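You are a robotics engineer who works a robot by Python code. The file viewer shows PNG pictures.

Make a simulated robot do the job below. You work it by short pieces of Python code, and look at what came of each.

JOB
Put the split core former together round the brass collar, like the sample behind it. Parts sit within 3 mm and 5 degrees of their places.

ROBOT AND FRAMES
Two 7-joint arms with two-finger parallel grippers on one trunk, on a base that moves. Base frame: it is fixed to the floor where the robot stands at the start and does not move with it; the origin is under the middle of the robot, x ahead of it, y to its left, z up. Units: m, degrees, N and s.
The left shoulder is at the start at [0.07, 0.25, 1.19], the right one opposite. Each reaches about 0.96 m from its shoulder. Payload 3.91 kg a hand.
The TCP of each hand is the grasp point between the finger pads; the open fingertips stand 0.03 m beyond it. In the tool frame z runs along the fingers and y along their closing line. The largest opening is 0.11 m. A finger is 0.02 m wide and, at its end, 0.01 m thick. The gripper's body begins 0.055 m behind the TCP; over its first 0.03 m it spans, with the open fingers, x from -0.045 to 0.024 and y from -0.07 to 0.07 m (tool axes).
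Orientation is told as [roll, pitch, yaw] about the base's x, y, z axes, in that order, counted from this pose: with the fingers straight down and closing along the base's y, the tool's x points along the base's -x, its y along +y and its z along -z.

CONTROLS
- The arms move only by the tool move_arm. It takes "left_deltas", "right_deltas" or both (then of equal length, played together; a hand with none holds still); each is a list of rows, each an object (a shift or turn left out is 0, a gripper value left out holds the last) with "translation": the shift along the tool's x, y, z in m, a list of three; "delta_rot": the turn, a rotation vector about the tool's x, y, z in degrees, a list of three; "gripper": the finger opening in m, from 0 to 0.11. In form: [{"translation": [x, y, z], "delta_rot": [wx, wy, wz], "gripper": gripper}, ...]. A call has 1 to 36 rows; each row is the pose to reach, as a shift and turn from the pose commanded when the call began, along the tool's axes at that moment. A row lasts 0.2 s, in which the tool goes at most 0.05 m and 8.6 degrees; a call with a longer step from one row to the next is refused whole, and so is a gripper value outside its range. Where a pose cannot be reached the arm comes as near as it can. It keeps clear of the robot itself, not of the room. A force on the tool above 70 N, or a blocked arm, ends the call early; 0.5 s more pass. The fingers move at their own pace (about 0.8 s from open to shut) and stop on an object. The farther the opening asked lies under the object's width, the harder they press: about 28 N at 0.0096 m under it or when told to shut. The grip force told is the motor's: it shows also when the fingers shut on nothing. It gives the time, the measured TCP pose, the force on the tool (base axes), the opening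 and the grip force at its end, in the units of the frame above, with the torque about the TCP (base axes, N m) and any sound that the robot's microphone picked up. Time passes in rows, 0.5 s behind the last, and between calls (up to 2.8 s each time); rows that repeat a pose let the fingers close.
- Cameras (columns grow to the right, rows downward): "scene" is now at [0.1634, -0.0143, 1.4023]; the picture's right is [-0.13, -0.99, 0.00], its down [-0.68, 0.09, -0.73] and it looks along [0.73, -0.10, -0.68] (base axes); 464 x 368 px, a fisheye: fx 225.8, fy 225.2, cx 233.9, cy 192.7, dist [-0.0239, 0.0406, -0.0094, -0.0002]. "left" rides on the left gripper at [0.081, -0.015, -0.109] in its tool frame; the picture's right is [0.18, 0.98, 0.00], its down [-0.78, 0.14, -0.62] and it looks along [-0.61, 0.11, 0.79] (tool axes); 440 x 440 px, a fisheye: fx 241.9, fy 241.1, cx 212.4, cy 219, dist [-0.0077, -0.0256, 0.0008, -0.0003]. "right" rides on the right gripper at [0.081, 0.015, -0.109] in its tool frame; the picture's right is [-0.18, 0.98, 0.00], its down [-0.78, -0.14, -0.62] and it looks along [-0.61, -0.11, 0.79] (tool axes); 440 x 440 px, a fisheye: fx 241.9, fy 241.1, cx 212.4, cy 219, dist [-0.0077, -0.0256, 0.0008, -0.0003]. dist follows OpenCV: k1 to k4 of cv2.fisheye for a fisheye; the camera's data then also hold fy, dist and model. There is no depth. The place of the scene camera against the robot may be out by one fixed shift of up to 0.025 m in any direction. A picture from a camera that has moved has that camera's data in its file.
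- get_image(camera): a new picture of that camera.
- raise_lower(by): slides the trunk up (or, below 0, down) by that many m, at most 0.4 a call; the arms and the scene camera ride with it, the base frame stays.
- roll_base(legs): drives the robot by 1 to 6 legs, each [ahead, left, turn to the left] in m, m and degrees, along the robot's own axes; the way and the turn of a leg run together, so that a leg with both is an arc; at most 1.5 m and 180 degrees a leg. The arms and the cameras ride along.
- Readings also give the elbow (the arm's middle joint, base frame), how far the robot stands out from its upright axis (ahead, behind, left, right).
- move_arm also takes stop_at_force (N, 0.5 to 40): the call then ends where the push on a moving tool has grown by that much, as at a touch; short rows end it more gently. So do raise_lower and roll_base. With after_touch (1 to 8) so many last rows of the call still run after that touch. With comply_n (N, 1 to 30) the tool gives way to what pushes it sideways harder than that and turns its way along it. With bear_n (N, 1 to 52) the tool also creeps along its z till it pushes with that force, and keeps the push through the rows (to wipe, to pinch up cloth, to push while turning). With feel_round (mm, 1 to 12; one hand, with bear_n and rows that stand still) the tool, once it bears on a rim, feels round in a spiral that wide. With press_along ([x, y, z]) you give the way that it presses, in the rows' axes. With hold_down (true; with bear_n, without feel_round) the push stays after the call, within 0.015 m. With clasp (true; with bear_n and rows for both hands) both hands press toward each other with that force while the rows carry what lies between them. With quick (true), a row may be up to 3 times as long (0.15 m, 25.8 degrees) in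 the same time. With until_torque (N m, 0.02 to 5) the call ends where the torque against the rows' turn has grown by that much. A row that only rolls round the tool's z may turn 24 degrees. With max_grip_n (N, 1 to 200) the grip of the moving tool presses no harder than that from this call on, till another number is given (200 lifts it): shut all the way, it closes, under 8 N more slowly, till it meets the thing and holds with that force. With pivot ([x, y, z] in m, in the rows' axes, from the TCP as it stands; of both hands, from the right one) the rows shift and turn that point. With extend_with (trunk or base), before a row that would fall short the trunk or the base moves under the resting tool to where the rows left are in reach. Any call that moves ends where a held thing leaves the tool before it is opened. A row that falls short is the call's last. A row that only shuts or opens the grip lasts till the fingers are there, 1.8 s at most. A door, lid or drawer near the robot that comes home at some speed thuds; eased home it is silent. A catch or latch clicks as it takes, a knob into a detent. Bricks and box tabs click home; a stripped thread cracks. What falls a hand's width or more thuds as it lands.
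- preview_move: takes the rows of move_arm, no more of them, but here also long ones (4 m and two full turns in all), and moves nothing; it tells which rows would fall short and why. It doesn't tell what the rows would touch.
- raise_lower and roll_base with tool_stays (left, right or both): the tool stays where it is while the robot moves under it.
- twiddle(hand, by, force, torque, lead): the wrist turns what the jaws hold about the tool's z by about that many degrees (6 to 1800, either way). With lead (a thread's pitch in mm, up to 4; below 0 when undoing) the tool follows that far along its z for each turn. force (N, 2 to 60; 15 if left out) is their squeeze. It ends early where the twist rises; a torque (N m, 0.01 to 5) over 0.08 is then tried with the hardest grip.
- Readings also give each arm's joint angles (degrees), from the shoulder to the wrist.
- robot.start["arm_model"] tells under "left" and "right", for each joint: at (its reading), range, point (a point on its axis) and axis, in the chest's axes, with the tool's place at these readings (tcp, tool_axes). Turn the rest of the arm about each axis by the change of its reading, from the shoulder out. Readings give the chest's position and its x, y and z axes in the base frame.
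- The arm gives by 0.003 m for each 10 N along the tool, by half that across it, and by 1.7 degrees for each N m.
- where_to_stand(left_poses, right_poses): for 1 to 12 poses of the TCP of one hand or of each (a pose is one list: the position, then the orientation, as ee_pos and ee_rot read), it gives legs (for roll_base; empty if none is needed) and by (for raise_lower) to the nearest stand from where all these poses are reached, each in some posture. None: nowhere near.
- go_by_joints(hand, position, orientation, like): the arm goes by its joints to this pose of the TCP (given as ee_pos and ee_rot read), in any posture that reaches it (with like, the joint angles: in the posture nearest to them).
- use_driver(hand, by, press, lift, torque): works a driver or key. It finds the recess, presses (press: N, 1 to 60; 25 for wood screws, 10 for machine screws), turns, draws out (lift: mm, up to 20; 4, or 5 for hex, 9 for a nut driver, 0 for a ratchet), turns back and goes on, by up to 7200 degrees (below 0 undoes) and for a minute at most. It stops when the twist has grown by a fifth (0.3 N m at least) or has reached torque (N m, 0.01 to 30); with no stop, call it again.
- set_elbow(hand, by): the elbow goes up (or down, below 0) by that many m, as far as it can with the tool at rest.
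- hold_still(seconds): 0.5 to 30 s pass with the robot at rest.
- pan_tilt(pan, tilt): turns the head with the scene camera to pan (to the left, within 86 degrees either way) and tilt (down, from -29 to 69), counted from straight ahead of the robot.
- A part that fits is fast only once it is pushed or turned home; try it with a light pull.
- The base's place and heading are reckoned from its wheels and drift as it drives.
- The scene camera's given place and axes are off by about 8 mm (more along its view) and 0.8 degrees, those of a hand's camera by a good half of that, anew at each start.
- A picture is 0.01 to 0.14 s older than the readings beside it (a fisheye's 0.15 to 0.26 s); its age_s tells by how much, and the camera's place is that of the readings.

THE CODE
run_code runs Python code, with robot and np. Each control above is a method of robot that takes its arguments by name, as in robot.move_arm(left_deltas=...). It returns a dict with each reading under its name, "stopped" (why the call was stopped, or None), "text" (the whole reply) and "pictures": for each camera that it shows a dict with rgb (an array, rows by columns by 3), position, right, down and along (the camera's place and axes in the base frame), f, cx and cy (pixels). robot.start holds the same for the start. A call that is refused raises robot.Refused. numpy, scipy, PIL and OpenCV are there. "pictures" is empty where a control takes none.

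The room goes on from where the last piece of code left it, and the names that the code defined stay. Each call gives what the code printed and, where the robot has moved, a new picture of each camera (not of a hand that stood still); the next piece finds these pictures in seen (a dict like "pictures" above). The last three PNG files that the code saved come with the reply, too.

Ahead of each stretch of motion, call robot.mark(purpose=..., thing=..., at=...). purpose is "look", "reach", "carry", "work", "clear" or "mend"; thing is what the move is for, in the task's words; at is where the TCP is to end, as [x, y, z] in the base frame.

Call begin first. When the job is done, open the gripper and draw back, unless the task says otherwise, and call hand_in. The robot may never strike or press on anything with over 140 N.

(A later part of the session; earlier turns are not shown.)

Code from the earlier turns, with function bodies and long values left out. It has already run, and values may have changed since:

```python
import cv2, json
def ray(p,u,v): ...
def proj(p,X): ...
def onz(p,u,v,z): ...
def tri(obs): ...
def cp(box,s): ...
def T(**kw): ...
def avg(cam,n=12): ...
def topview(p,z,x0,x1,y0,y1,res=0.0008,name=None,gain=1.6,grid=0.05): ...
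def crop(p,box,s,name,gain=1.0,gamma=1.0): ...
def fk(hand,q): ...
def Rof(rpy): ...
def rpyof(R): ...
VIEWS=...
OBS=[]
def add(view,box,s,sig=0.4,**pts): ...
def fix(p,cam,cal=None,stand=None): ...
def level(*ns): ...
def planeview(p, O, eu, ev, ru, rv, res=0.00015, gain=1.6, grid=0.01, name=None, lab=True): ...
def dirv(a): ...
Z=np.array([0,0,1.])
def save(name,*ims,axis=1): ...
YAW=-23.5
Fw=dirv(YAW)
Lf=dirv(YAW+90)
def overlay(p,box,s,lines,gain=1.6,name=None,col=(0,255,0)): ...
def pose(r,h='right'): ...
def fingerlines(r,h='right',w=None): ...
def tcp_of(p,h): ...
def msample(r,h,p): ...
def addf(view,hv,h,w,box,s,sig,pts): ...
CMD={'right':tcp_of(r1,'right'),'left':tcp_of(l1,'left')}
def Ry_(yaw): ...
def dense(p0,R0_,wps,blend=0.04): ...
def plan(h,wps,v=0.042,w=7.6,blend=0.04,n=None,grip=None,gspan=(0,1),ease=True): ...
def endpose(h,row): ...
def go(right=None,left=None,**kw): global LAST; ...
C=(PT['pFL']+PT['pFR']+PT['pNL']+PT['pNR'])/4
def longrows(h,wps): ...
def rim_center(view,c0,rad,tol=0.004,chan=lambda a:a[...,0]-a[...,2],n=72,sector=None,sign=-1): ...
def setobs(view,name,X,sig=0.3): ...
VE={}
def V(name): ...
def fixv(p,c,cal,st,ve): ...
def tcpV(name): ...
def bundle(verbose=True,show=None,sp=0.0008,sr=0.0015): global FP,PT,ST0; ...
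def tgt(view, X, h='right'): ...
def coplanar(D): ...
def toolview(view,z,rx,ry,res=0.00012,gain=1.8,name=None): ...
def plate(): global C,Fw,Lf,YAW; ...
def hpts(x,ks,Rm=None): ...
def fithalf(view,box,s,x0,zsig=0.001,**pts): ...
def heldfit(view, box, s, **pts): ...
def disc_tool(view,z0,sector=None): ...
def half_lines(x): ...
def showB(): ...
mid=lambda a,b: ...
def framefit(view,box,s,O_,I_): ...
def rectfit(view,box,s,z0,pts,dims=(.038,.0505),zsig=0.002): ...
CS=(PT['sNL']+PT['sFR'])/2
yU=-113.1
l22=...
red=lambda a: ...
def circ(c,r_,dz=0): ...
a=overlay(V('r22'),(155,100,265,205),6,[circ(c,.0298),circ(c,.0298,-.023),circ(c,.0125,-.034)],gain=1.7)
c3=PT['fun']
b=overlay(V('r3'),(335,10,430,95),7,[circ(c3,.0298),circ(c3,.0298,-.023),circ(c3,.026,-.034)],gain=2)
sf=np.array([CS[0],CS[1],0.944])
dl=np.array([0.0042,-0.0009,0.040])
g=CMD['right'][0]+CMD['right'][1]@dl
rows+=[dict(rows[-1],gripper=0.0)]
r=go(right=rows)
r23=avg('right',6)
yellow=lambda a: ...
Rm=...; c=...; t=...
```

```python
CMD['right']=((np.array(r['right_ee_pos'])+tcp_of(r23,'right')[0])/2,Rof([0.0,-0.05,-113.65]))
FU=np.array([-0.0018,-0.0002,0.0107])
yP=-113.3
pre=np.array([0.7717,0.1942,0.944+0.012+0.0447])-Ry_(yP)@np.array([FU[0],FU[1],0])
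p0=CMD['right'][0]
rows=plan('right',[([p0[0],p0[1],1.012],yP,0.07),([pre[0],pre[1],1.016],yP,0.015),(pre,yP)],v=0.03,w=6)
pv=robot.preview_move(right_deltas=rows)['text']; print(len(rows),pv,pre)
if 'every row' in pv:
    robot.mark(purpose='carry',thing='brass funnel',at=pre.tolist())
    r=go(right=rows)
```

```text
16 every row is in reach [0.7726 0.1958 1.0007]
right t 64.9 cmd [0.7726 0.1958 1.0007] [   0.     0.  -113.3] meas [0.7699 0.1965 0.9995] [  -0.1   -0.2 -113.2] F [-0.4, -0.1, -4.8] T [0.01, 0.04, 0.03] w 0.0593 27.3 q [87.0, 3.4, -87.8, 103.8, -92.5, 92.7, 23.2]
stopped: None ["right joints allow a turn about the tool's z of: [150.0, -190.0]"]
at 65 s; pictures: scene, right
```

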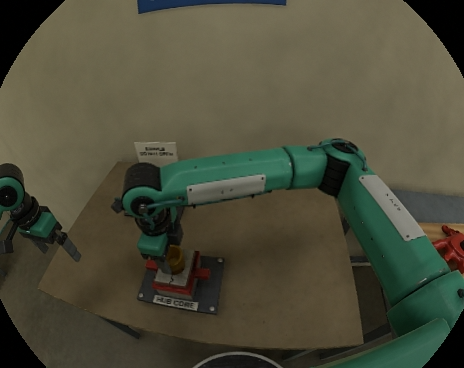

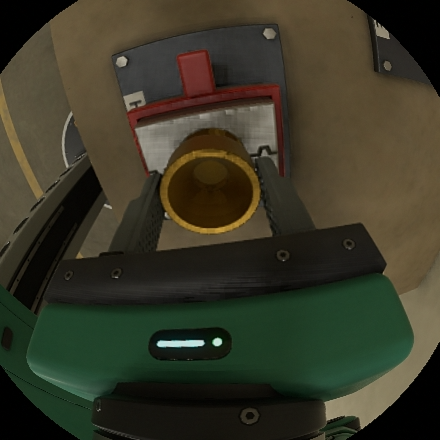

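```python
r24=avg('right',8); l24=avg('left',6); s24=avg('scene',6); VIEWS.update(r24=(r24,'right',1),l24=(l24,'left',1),s24=(s24,'scene',1))
print(tcp_of(r24,'right')[0],rpyof(tcp_of(r24,'right')[1]))
crop(r24,(105,15,305,245),5,'a.png',1.7)
crop(l24,(0,85,130,245),7,'b.png',1.9)
```

```text
[0.771  0.1965 0.9995] [  -0.0274   -0.1841 -113.1909]
at 65 s; pictures: a.png, b.png
```

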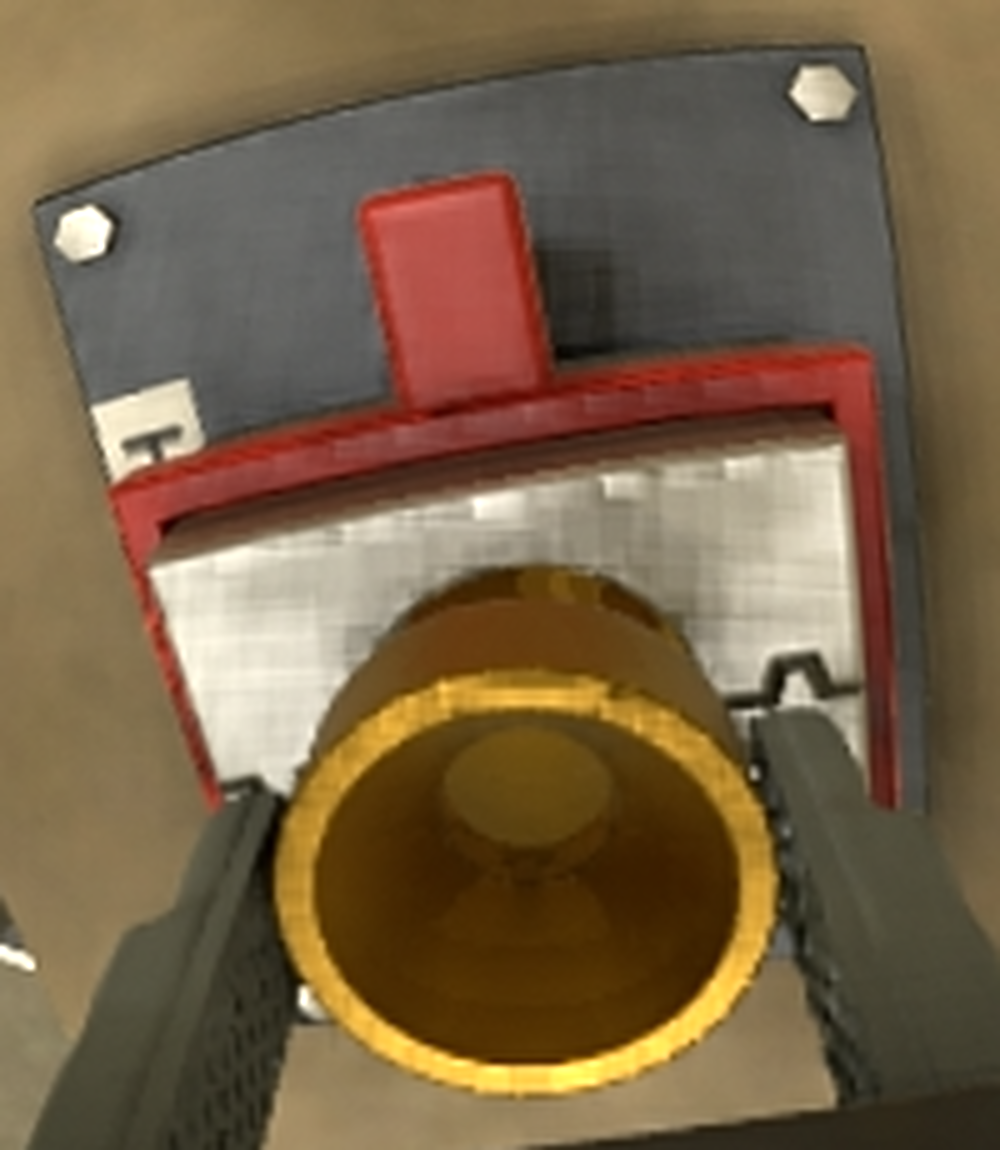

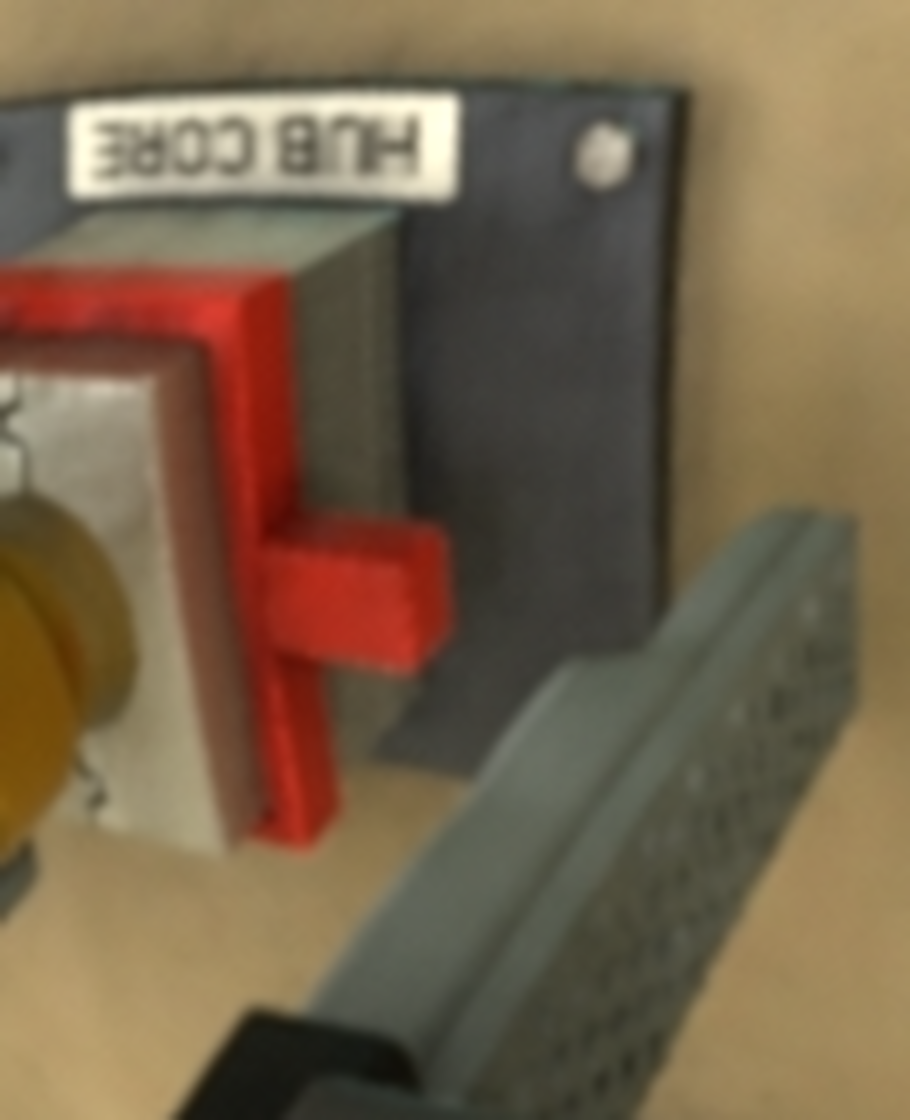

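```python
add('r24',(105,15),5,0.4,pNL=(84,234),pFL=(822,93),lNL=(92,405),lFL=(190,379))
bundle(verbose=False); plate(); print(VE['r24'])
t,Rm=tcpV('r24'); print(t,rpyof(Rm))
p=V('r24'); f=cp((105,15),5)
for z in (0.942,0.944,0.946):
    a_=Rm.T@(onz(p,*f(147,568),z)-t); b_=Rm.T@(onz(p,*f(848,440),z)-t); s_=Rm.T@(onz(p,*f(745,700),z)-t)
    print(z,(a_*1000).round(1),(b_*1000).round(1),'len',round(np.linalg.norm(a_-b_)*1000,1),'mid y',round((a_[1]+b_[1])*500,1),'seam',(s_*1000).round(1))
yx=rpyof(Rm)[2]
c,rad,e=rim_center('r24',t+Rm@FU,0.0295,tol=0.002,chan=yellow,sector=(yx-100,yx+100)); print('funnel',(Rm.T@(c-t)*1000).round(1),rad,e)
c,rad,e=rim_center('r24',t+Rm@FU,0.025,tol=0.002,chan=red,sign=1); print('funnel in',(Rm.T@(c-t)*1000).round(1),rad,e)
toolview('r24',t[2]-0.944,(-.02,.06),(-.065,.065),res=0.00011,gain=1.6,name='a.png')
```

```text
C [0.771  0.194  0.8628] YAW -23.0472513670703
[ 0.0001  0.0002  0.0006  0.0003 -0.0001 -0.0003]
[0.7711 0.1967 1.0001] [  -0.0292   -0.169  -113.2109]
0.942 [ 37.  -49.7  58.1] [37.6 51.8 58. ] len 101.5 mid y 1.0 seam [-0.9 33.  58.1]
0.944 [ 37.4 -49.   56.1] [38.1 51.4 56. ] len 100.3 mid y 1.2 seam [-0.  32.7 56.1]
0.946 [ 37.9 -48.2  54.1] [38.5 50.9 54. ] len 99.1 mid y 1.4 seam [ 0.9 32.5 54.1]
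funnel [-1.8 -0.2 10.7] 0.02978153412635913 0.0001925317549093548
funnel in [-1.7 -0.1 10.7] 0.02529850888545383 0.00011237094507149555
at 65 s; pictures: a.png
```

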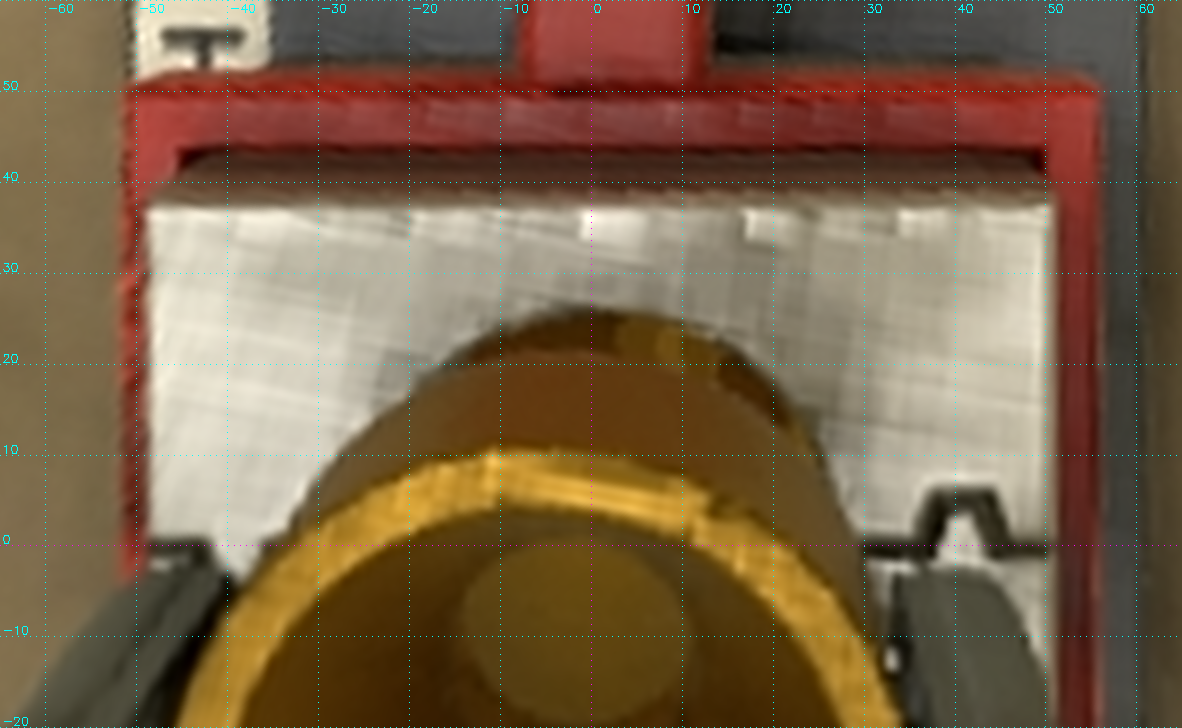

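```python
zs=[0.003,0.006,0.009,0.012,0.015,0.018]+list(np.arange(0.0195,0.0291,0.0012))
rows=[]
for i,z in enumerate(zs):
    k=min(1,(i+1)/2); rows.append({'translation':[0.0013*k,0.0013*k,float(z)]})
robot.mark(purpose='carry',thing='brass funnel',at=(t+Rm@np.array([.0013,.0013,.0228])).tolist())
r=go(right=rows,stop_at_force=5)
```

```text
right t 67.1 cmd [0.7743 0.1965 0.9716] [   0.     0.  -113.3] meas [0.771  0.1966 0.9808] [  -0.1   -0.3 -113.2] F [-0.6, -1.0, -4.5] T [-0.05, 0.01, -0.01] w 0.0593 28.1 q [85.6, 3.4, -89.4, 103.4, -94.2, 91.5, 22.8]
stopped: stopped in row 9 (right hand): the force on the tool changed by as much as was asked; the commanded pose now lies on the row's line, as far along as the tool got ["right joints allow a turn about the tool's z of: [150.0, -190.0]", "stopped in row 9 (right hand): the force on the tool changed by as much as was asked; the commanded pose now lies on the row's line, as far along as the tool got"]
at 67 s; pictures: scene, right
```

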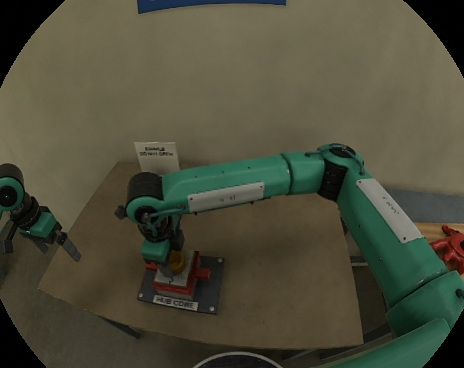

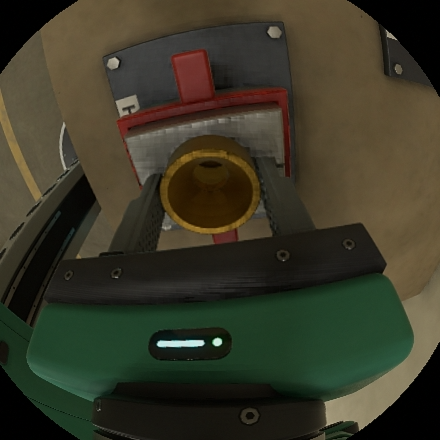

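```python
r25=avg('right',8); l25=avg('left',6); s25=avg('scene',6); VIEWS.update(r25=(r25,'right',1),l25=(l25,'left',1),s25=(s25,'scene',1))
t,Rm=tcpV('r25'); print(t,rpyof(Rm))
crop(r25,(85,15,315,245),5,'a.png',1.7)
top=np.array([C[0]+0.0006,C[1]+0.0002,0.944])
overlay(V('l25'),(0,110,70,235),8,[circ(top,.0298),circ(top,.0298,.023)],gain=1.9,name='b.png')
toolview('r25',0.0337,(-.02,.06),(-.065,.065),res=0.00011,gain=1.6,name='c.png')
```

```text
[0.7717 0.1982 0.981 ] [  -0.1138   -0.231  -113.0796]
at 67 s; pictures: a.png, b.png, c.png
```

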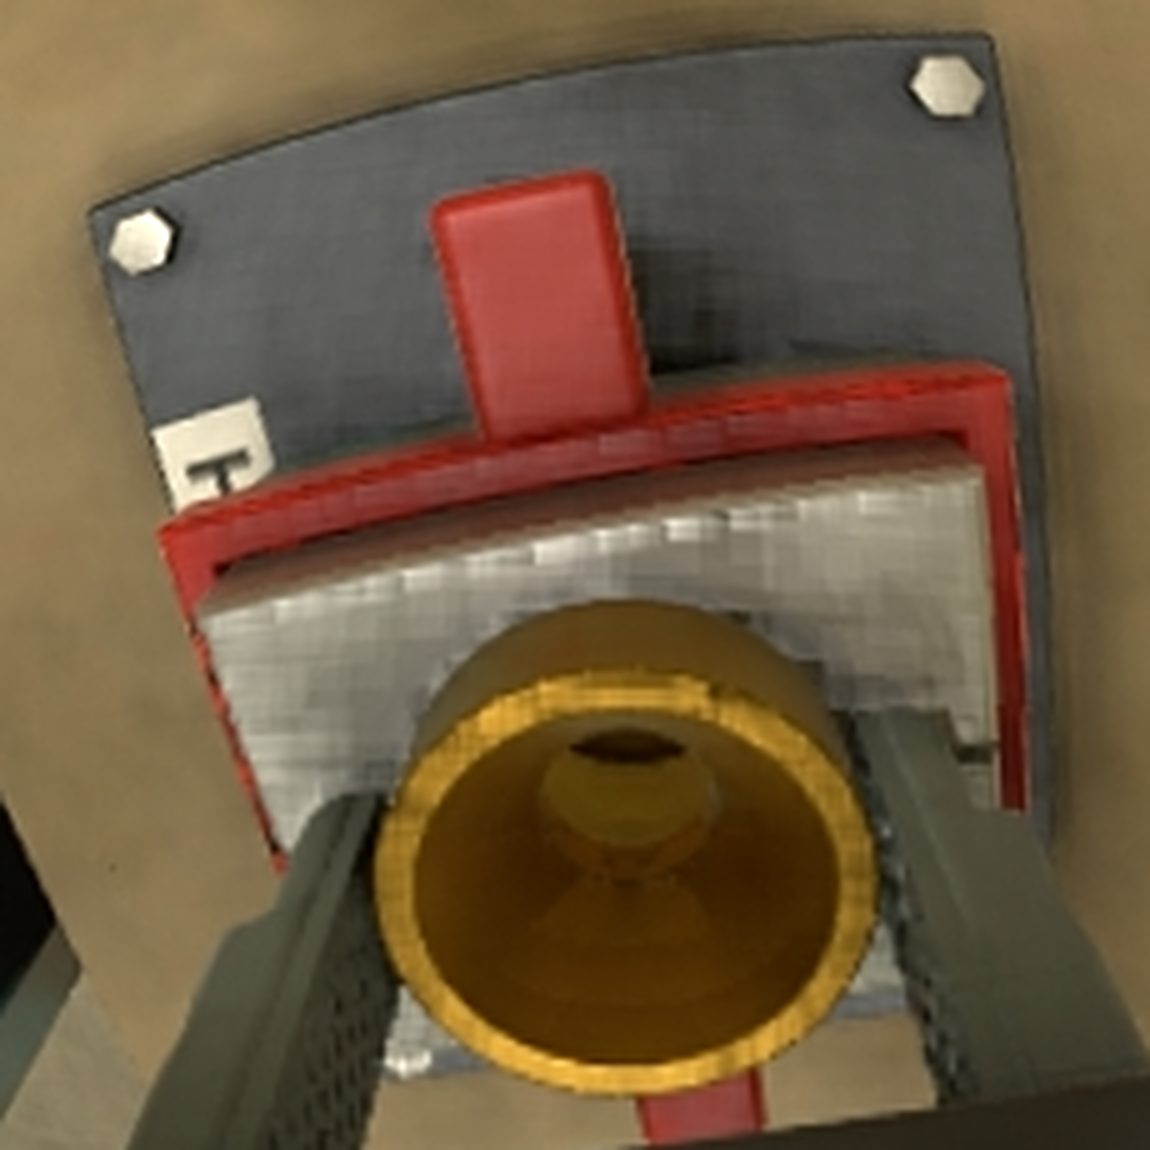

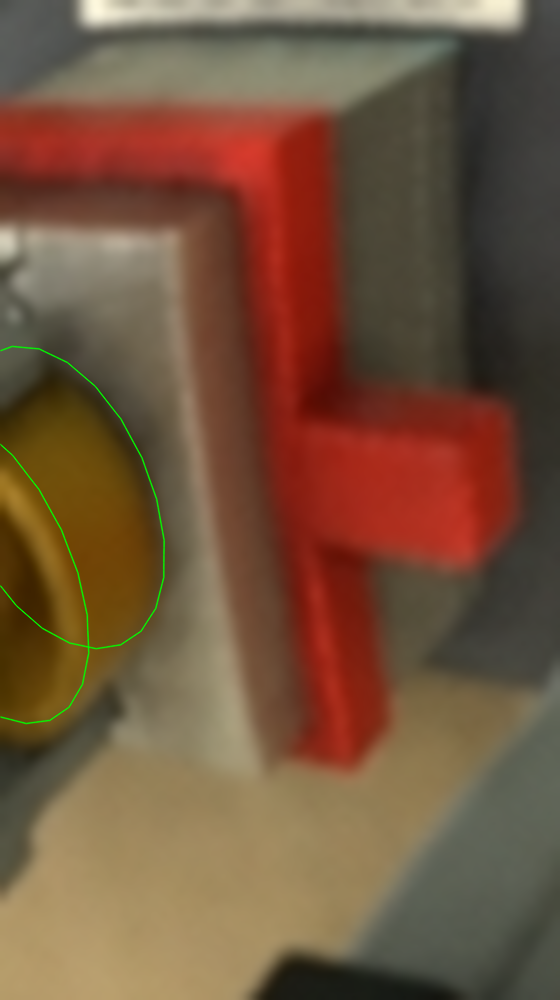

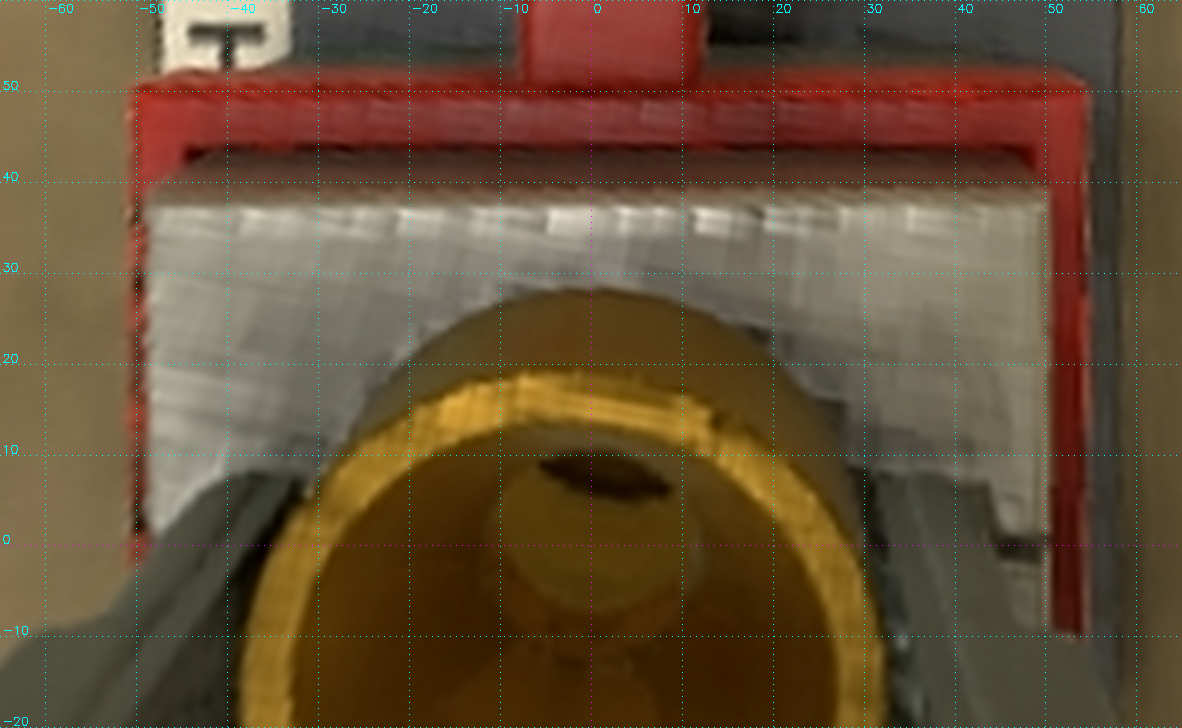

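```python
rows=[{'translation':[0.0,0.0004,float(z)]} for z in np.arange(0.0009,0.0073,0.0009)]
robot.mark(purpose='work',thing='brass funnel',at=(t+Rm@np.array([0,.0004,.003])).tolist())
r=go(right=rows,stop_at_force=10)
```

```text
right t 69.0 cmd [0.7713 0.1964 0.9736] [  -0.1   -0.3 -113.2] meas [0.7724 0.1952 0.9752] [  -0.1   -0.3 -113.2] F [-1.6, -4.1, -1.1] T [-0.05, -0.01, -0.01] w 0.0593 28.1 q [85.2, 3.2, -89.8, 103.1, -94.7, 91.2, 22.7]
stopped: None ["right joints allow a turn about the tool's z of: [150.0, -190.0]"]
at 69 s; pictures: scene, right
```

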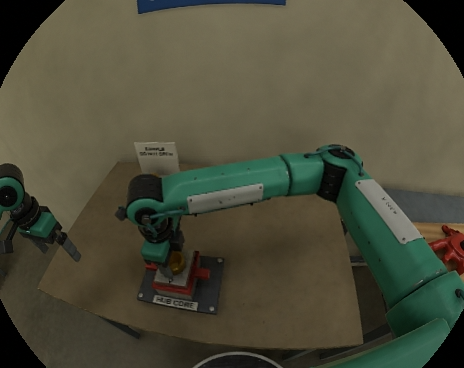

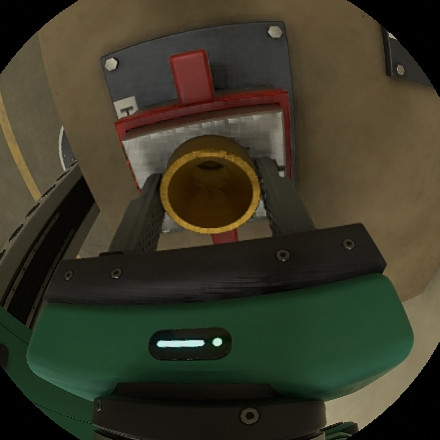

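```python
r26=avg('right',8); l26=avg('left',6); VIEWS.update(r26=(r26,'right',1),l26=(l26,'left',1))
t,Rm=tcpV('r26'); print(t,rpyof(Rm))
yx=rpyof(Rm)[2]
c,rad,e=rim_center('r26',t+Rm@FU,0.0295,tol=0.002,chan=yellow,sector=(yx-100,yx+100)); print('funnel',(Rm.T@(c-t)*1000).round(1),rad,e)
overlay(V('l26'),(0,110,70,235),8,[circ(top,.0298),circ(top,.0298,.023)],gain=1.9,name='b.png')
toolview('r26',0.0337,(-.02,.06),(-.065,.065),res=0.00011,gain=1.6,name='c.png')
```

```text
[0.7728 0.1978 0.9756] [  -0.02     -0.2249 -113.2034]
funnel [-1.9 -0.2 10.7] 0.02977739029886473 0.00017225394920005258
at 69 s; pictures: b.png, c.png
```

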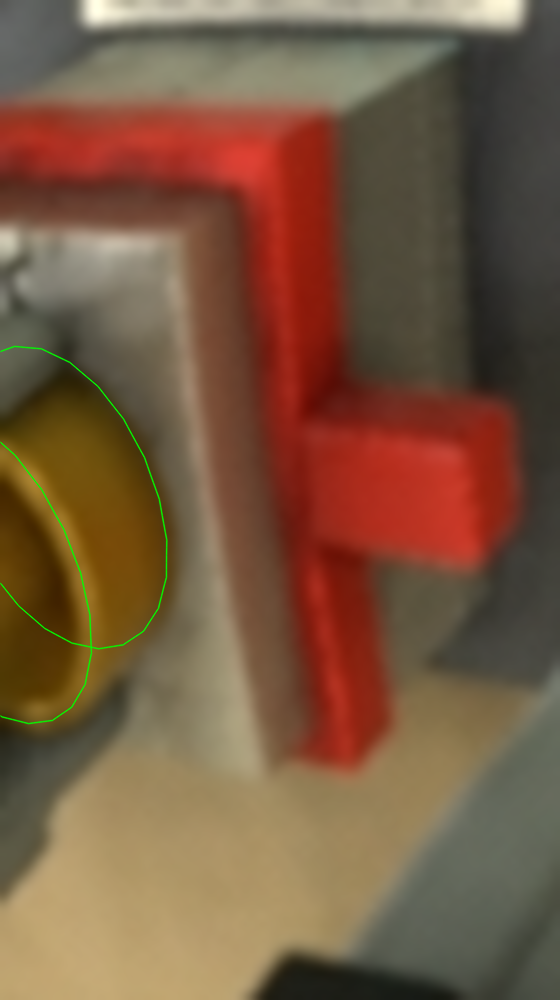

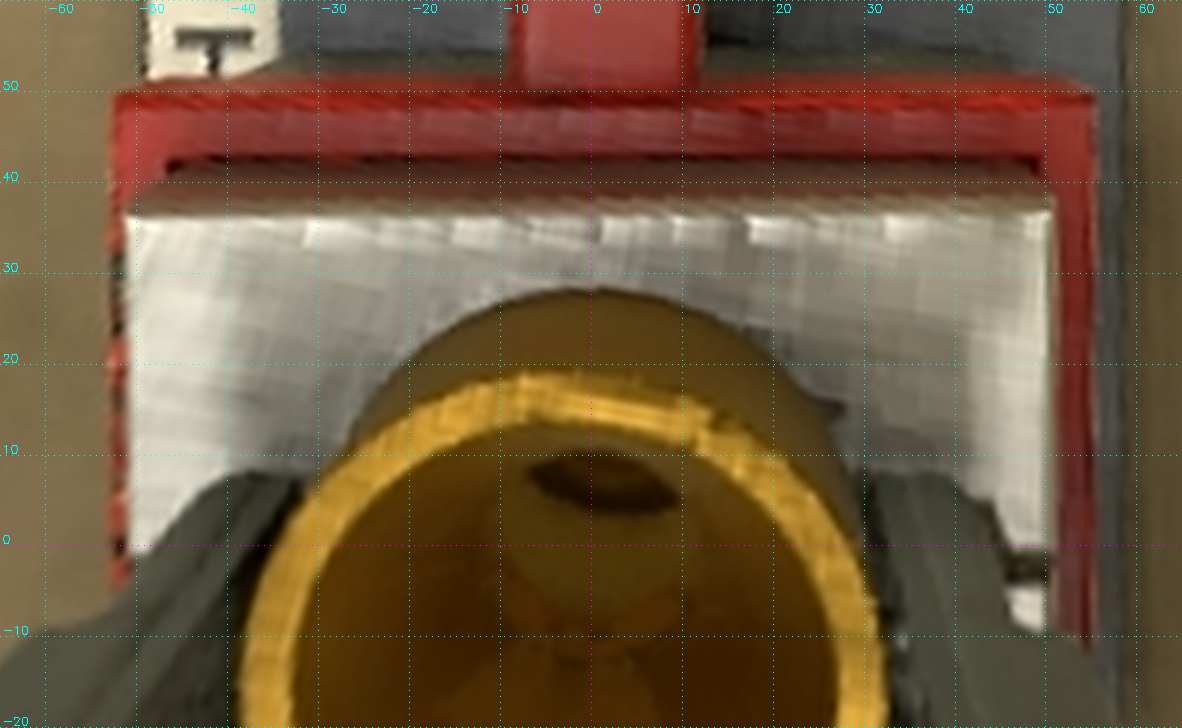

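```python
p0=CMD['right'][0]; up=p0+Z*0.075-Lf*0.04
rows=[{'translation':[0,0,0],'gripper':0.082}]+plan('right',[(p0+Z*0.05,-113.2,0.02),(up,-113.2)],v=0.03)
robot.mark(purpose='clear',thing='brass funnel',at=up.tolist())
r=go(right=rows)
```

```text
right t 71.7 cmd [0.7557 0.1596 1.0486] [   0.     0.  -113.2] meas [0.7566 0.1604 1.0493] [   0.4    0.2 -113.2] F [0.0, -0.5, -0.7] T [0.02, 0.01, 0.0] w 0.082 0.1 q [90.6, 8.7, -83.5, 110.0, -87.8, 95.8, 24.3]
stopped: None ["right joints allow a turn about the tool's z of: [150.0, -190.0]"]
at 72 s; pictures: scene, right
```

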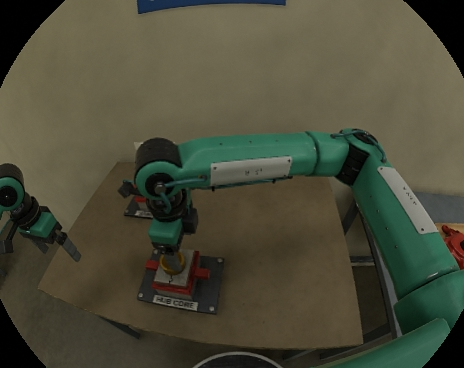

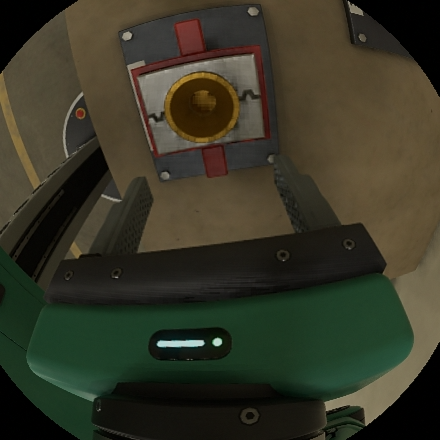

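```python
r27=avg('right',8); l27=avg('left',6); s27=avg('scene',6); VIEWS.update(r27=(r27,'right',1),l27=(l27,'left',1),s27=(s27,'scene',1))
crop(r27,(105,15,305,215),6,'a.png',1.7)
overlay(V('l27'),(0,110,70,235),8,[circ(top,.0298),circ(top,.0298,.0225)],gain=1.9,name='b.png')
```

```text
at 72 s; pictures: a.png, b.png
```

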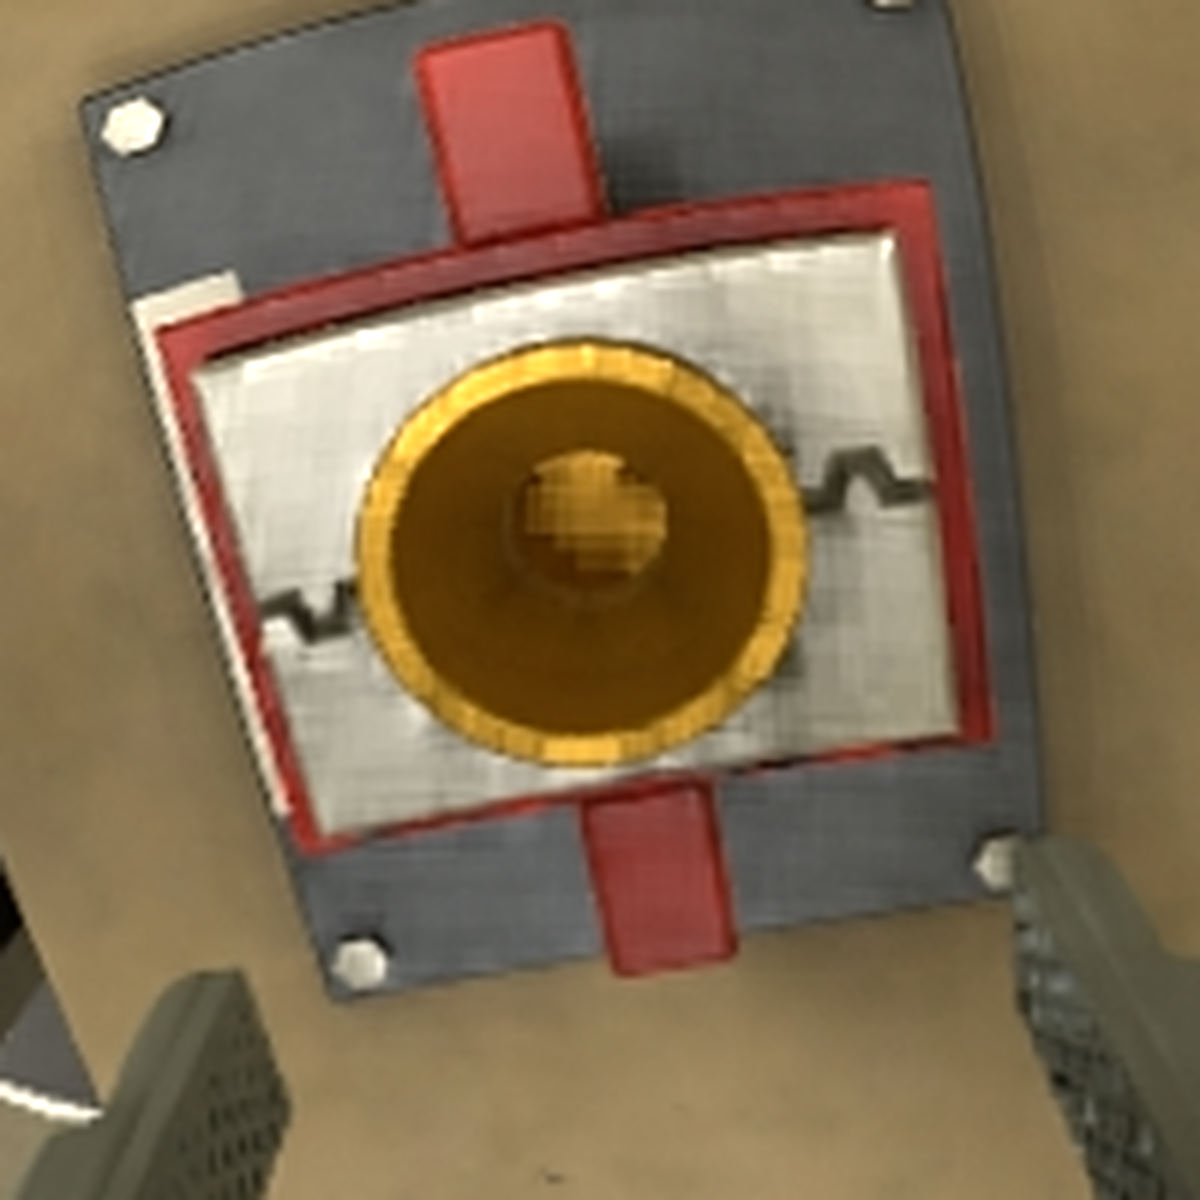

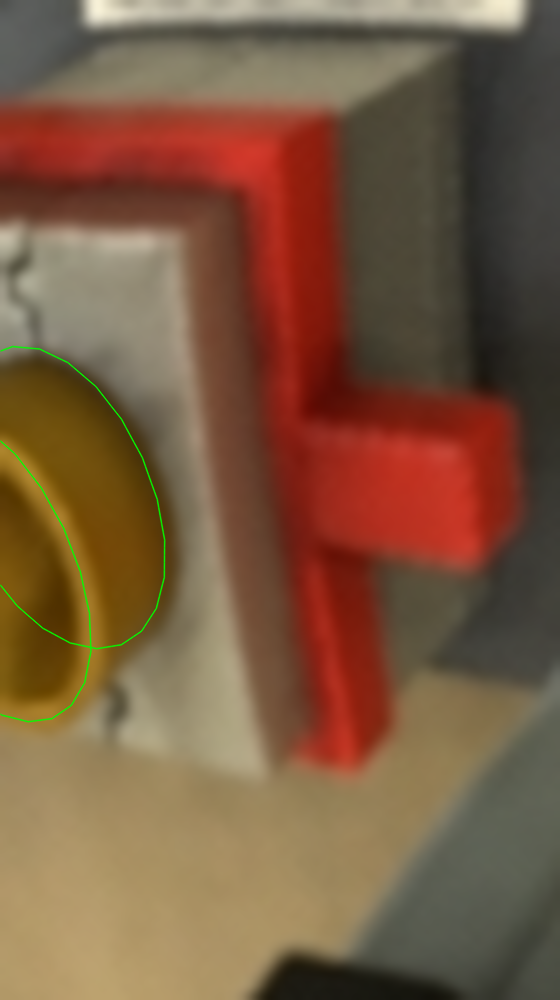

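```python
add('r27',(105,15),6,0.4,pNL=(133,126),pNR=(361,962),lNL=(132,302),lFL=(234,270),lNR=(277,813))
add('l27',(0,0),1,0.4)
crop(r27,(240,0,270,25),12,'c.png',1.5)
OBS.append(('r27','pFL',253.3,11.0,0.7))
bundle(verbose=False); plate(); print(VE['r27'],PT['disc'])
def rel(X): d=np.array(X)-PT['disc']; return np.round([d@Fw*1000,d@Lf*1000,(X[2]-C[2])*1000],1)
BK=rectfit('r27',(105,15),6,0.944,dict(NL=(191,373),FL=(897,232),FR=(961,735),NR=(320,838))); print('block',rel(BK[:3]),'yaw',BK[3]-YAW,'width',BK[4]*2)
FR_=rectfit('r27',(105,15),6,0.924,dict(NL=(156,330),FL=(931,180),FR=(996,742),NR=(305,858)),dims=(.0487,.0608)); print('frame',rel(FR_[:3]),'yaw',FR_[3]-YAW)
for z in (0.965,0.9665,0.968):
    c,rad,e=rim_center('r27',[C[0],C[1],z],0.025,tol=0.003,chan=red,sign=1); print('funnel',rel(c),rad,e)
Dc=PT['disc']
save('a.png',*[planeview(V(v),[Dc[0],Dc[1],0.944],-Lf,Fw,(-.055,.055),(-.065,.065),res=0.00016,gain=1.5) for v in ('r20','r27')])
```

```text
C [0.7709 0.1939 0.8629] YAW -23.075724403115352
[ 0.0013  0.0022 -0.0006  0.0008 -0.0006  0.    ] [0.7711 0.194  0.874 ]
block [  0.7725   0.1943   0.9466 -23.1124   0.0392   0.0507] in tool [ 35.3  -0.7 102.8] yaw rel tool 0.04846518296737656 res [-0.2 -0.3 -0.   0.5 -0.1 -0.4  0.3  0.2]
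block [ 1.1  0.9 83.7] yaw -0.036714673065393555 width 0.07840553194902031
block [  0.7722   0.1938   0.9251 -23.1378   0.0489   0.0609] in tool [ 34.5  -0.9 124.3] yaw rel tool 0.023115164278564748 res [-0.1 -0.1 -0.3  0.2  0.3  0.1  0.1 -0.2]
frame [ 1.1  0.2 62.2] yaw -0.06206469175420892
funnel [  0.8   1.1 102.1] 0.025466404655995204 0.00011830515170284903
funnel [  0.9   1.3 103.6] 0.025271317402330108 0.00011328614448437649
funnel [  1.    1.6 105.1] 0.025070818767589965 0.0001356766102708195
at 72 s; pictures: c.png, a.png
```

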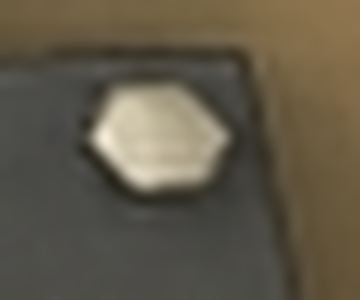

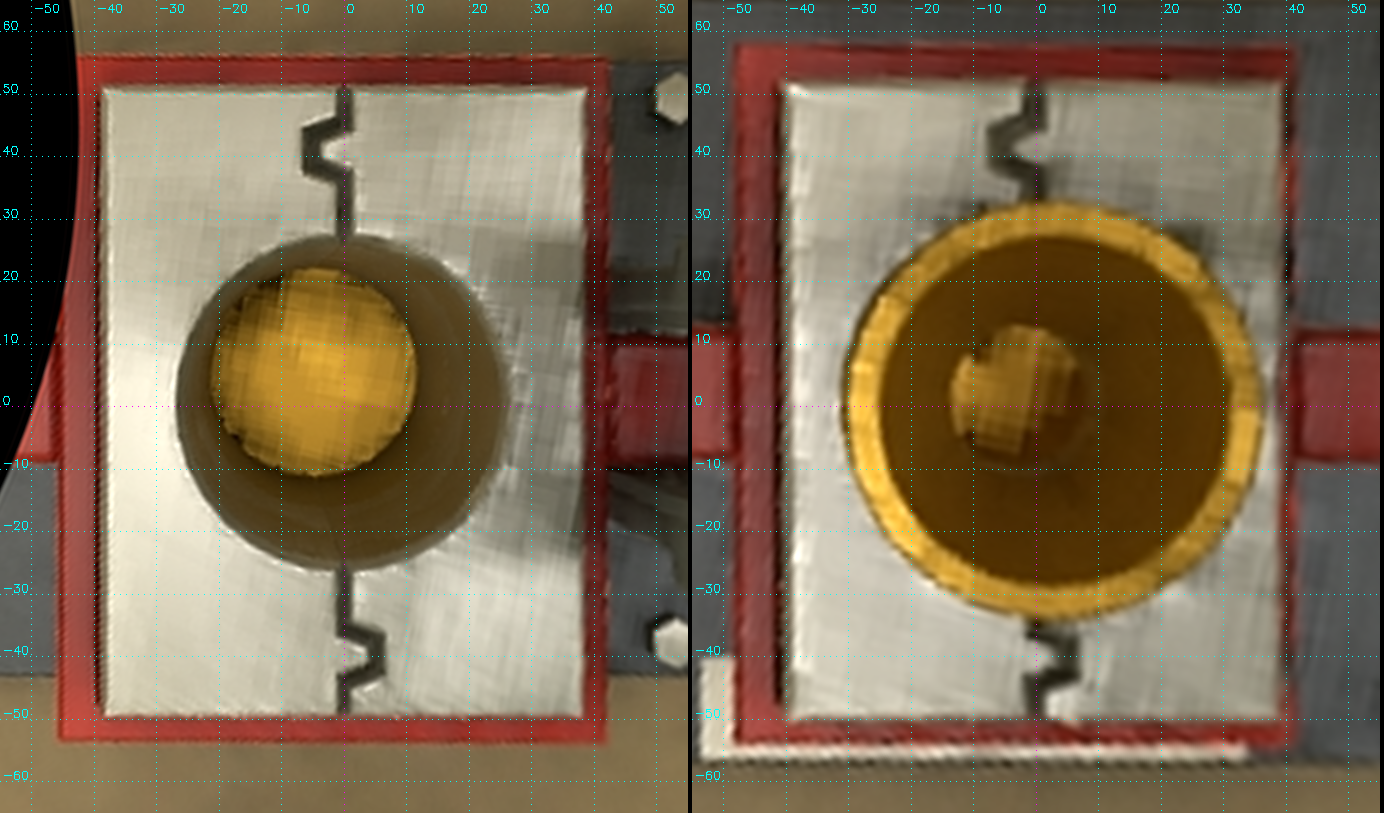

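```python
def shift(a,b,box):
    A=cv2.resize(a['rgb'][box[1]:box[3],box[0]:box[2]].mean(2).astype(np.float32),None,fx=4,fy=4,interpolation=cv2.INTER_CUBIC)
    B=cv2.resize(b['rgb'][box[1]:box[3],box[0]:box[2]].mean(2).astype(np.float32),None,fx=4,fy=4,interpolation=cv2.INTER_CUBIC)
    W=np.eye(2,3,dtype=np.float32); cc,W=cv2.findTransformECC(A,B,W,cv2.MOTION_TRANSLATION,(3,200,1e-6),None,3)
    return np.round(W[:,2]/4,2),round(cc,3)
for nm,box in (('label',(30,94,72,114)),('screw',(78,99,95,116)),('foot corner',(50,114,64,128)),('top corner',(14,135,28,150)),('tab',(52,156,70,185))):
    print(nm,shift(l22,l27,box))
p=V('l27'); 
for nm,X in (('foot',C+Lf*0.045-Fw*0.058),('top',C+Lf*0.038-Fw*0.05+Z*0.081)): print(nm,proj(p,X),'px per mm left',proj(p,X+Lf*0.001)-proj(p,X))
def edges(v,z):
    Dc=PT['disc']; out=[]
    im=planeview(V(v),[Dc[0],Dc[1],z],-Lf,Fw,(-.05,.05),(-.06,.06),res=0.0001,gain=1,grid=0).astype(float)[...,2]
    pr=cv2.GaussianBlur(im[130:250].mean(0)[None],(0,0),3)[0]; g=np.gradient(pr)
    L=(70+g[70:150].argmax())*0.1-50; Rr=(850+g[850:930].argmin())*0.1-50
    pr=cv2.GaussianBlur(im[:,170:300].mean(1)[None],(0,0),3)[0]; g=np.gradient(pr)
    Fa=60-(60+g[60:130].argmax())*0.1; N=60-(1070+g[1070:1130].argmin())*0.1
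    print(v,'left',round(L,1),'right',round(Rr,1),'far',round(Fa,1),'near',round(N,1),'width at length 100',round((Rr-L)/(Fa-N)*100,2))
edges('r20',0.944); edges('r21',0.944); edges('r27',0.944); edges('r27',0.946)
```

```text
label (array([0.29, 0.07], dtype=float32), 0.994)
screw (array([0.51, 0.31], dtype=float32), 0.984)
foot corner (array([0.47, 0.14], dtype=float32), 0.976)
top corner (array([ 1.42, -0.45], dtype=float32), 0.987)
tab (array([0.71, 0.11], dtype=float32), 0.973)
foot [ 56.3569 113.6993] px per mm left [0.5265 0.0259]
top [ 19.0512 139.6858] px per mm left [0.5227 0.0385]
r20 left -39.0 right 38.1 far 50.3 near -49.4 width at length 100 77.33
r21 left -38.7 right 37.9 far 48.6 near -51.2 width at length 100 76.75
r27 left -39.1 right 39.2 far 51.0 near -49.7 width at length 100 77.76
r27 left -39.1 right 38.5 far 50.6 near -49.1 width at length 100 77.83
at 72 s; pictures: none, as the robot has not moved
```

```python
back=np.array([0.74,-0.08,1.10])
rows=plan('right',[(back,-100)],v=0.04)
pv=robot.preview_move(right_deltas=rows)['text']; print(len(rows),pv)
if 'every row' in pv:
    robot.mark(purpose='clear',thing='finished core former',at=back.tolist())
    r=go(right=rows)
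    s28=avg('scene',10); crop(s28,(115,135,240,320),6,'a.png',2)
```

```text
8 every row is in reach
right t 73.9 cmd [ 0.74 -0.08  1.1 ] [   0.    0. -100.] meas [ 0.74   -0.0795  1.1007] [   0.3    0.1 -100.1] F [0.2, -0.5, 0.2] T [-0.01, 0.01, 0.01] w 0.082 0.2 q [91.2, 44.5, -74.7, 124.8, -80.4, 102.4, -8.8]
stopped: None ["right joints allow a turn about the tool's z of: [180.0, -160.0]"]
at 74 s; pictures: scene, right, a.png
```

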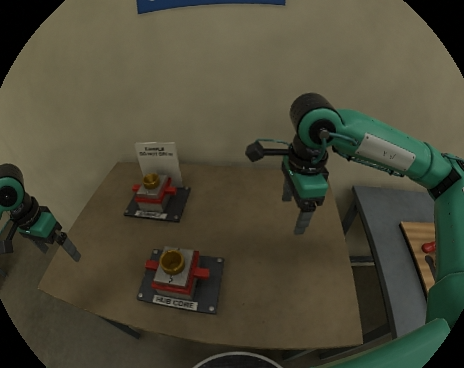

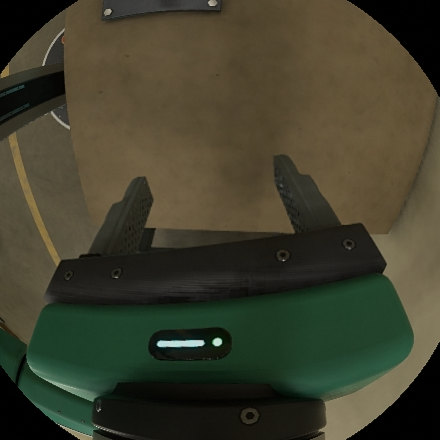

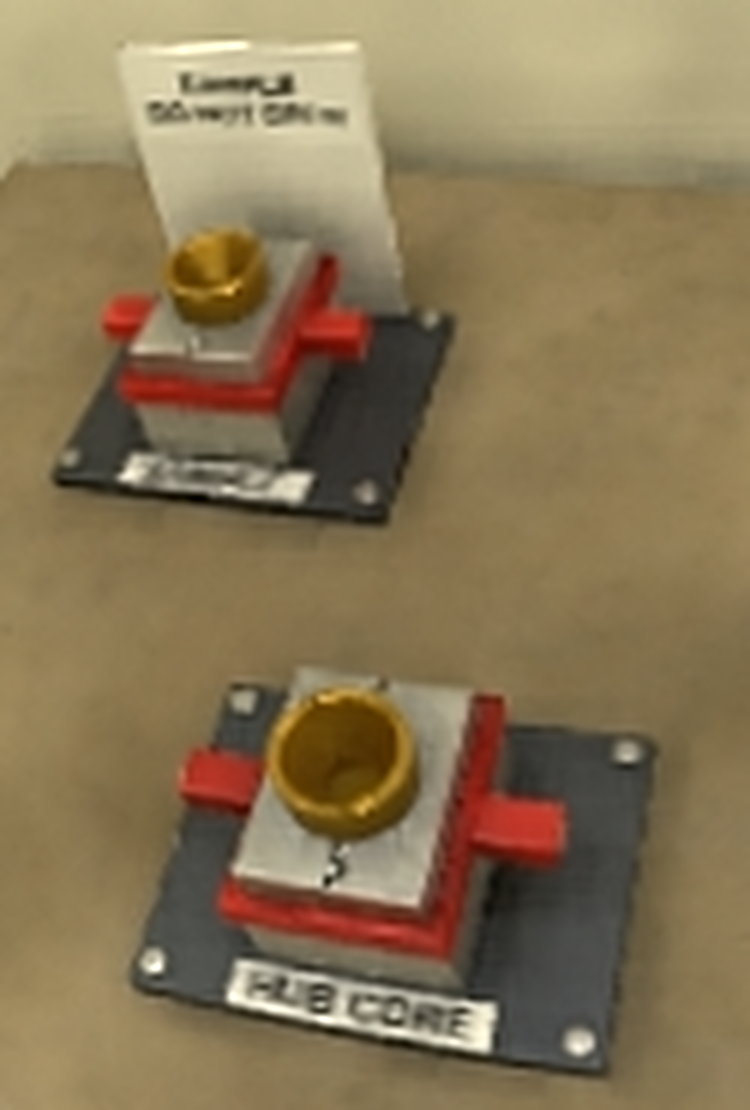

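Request:
hand_in()

```text
Handed in.
```

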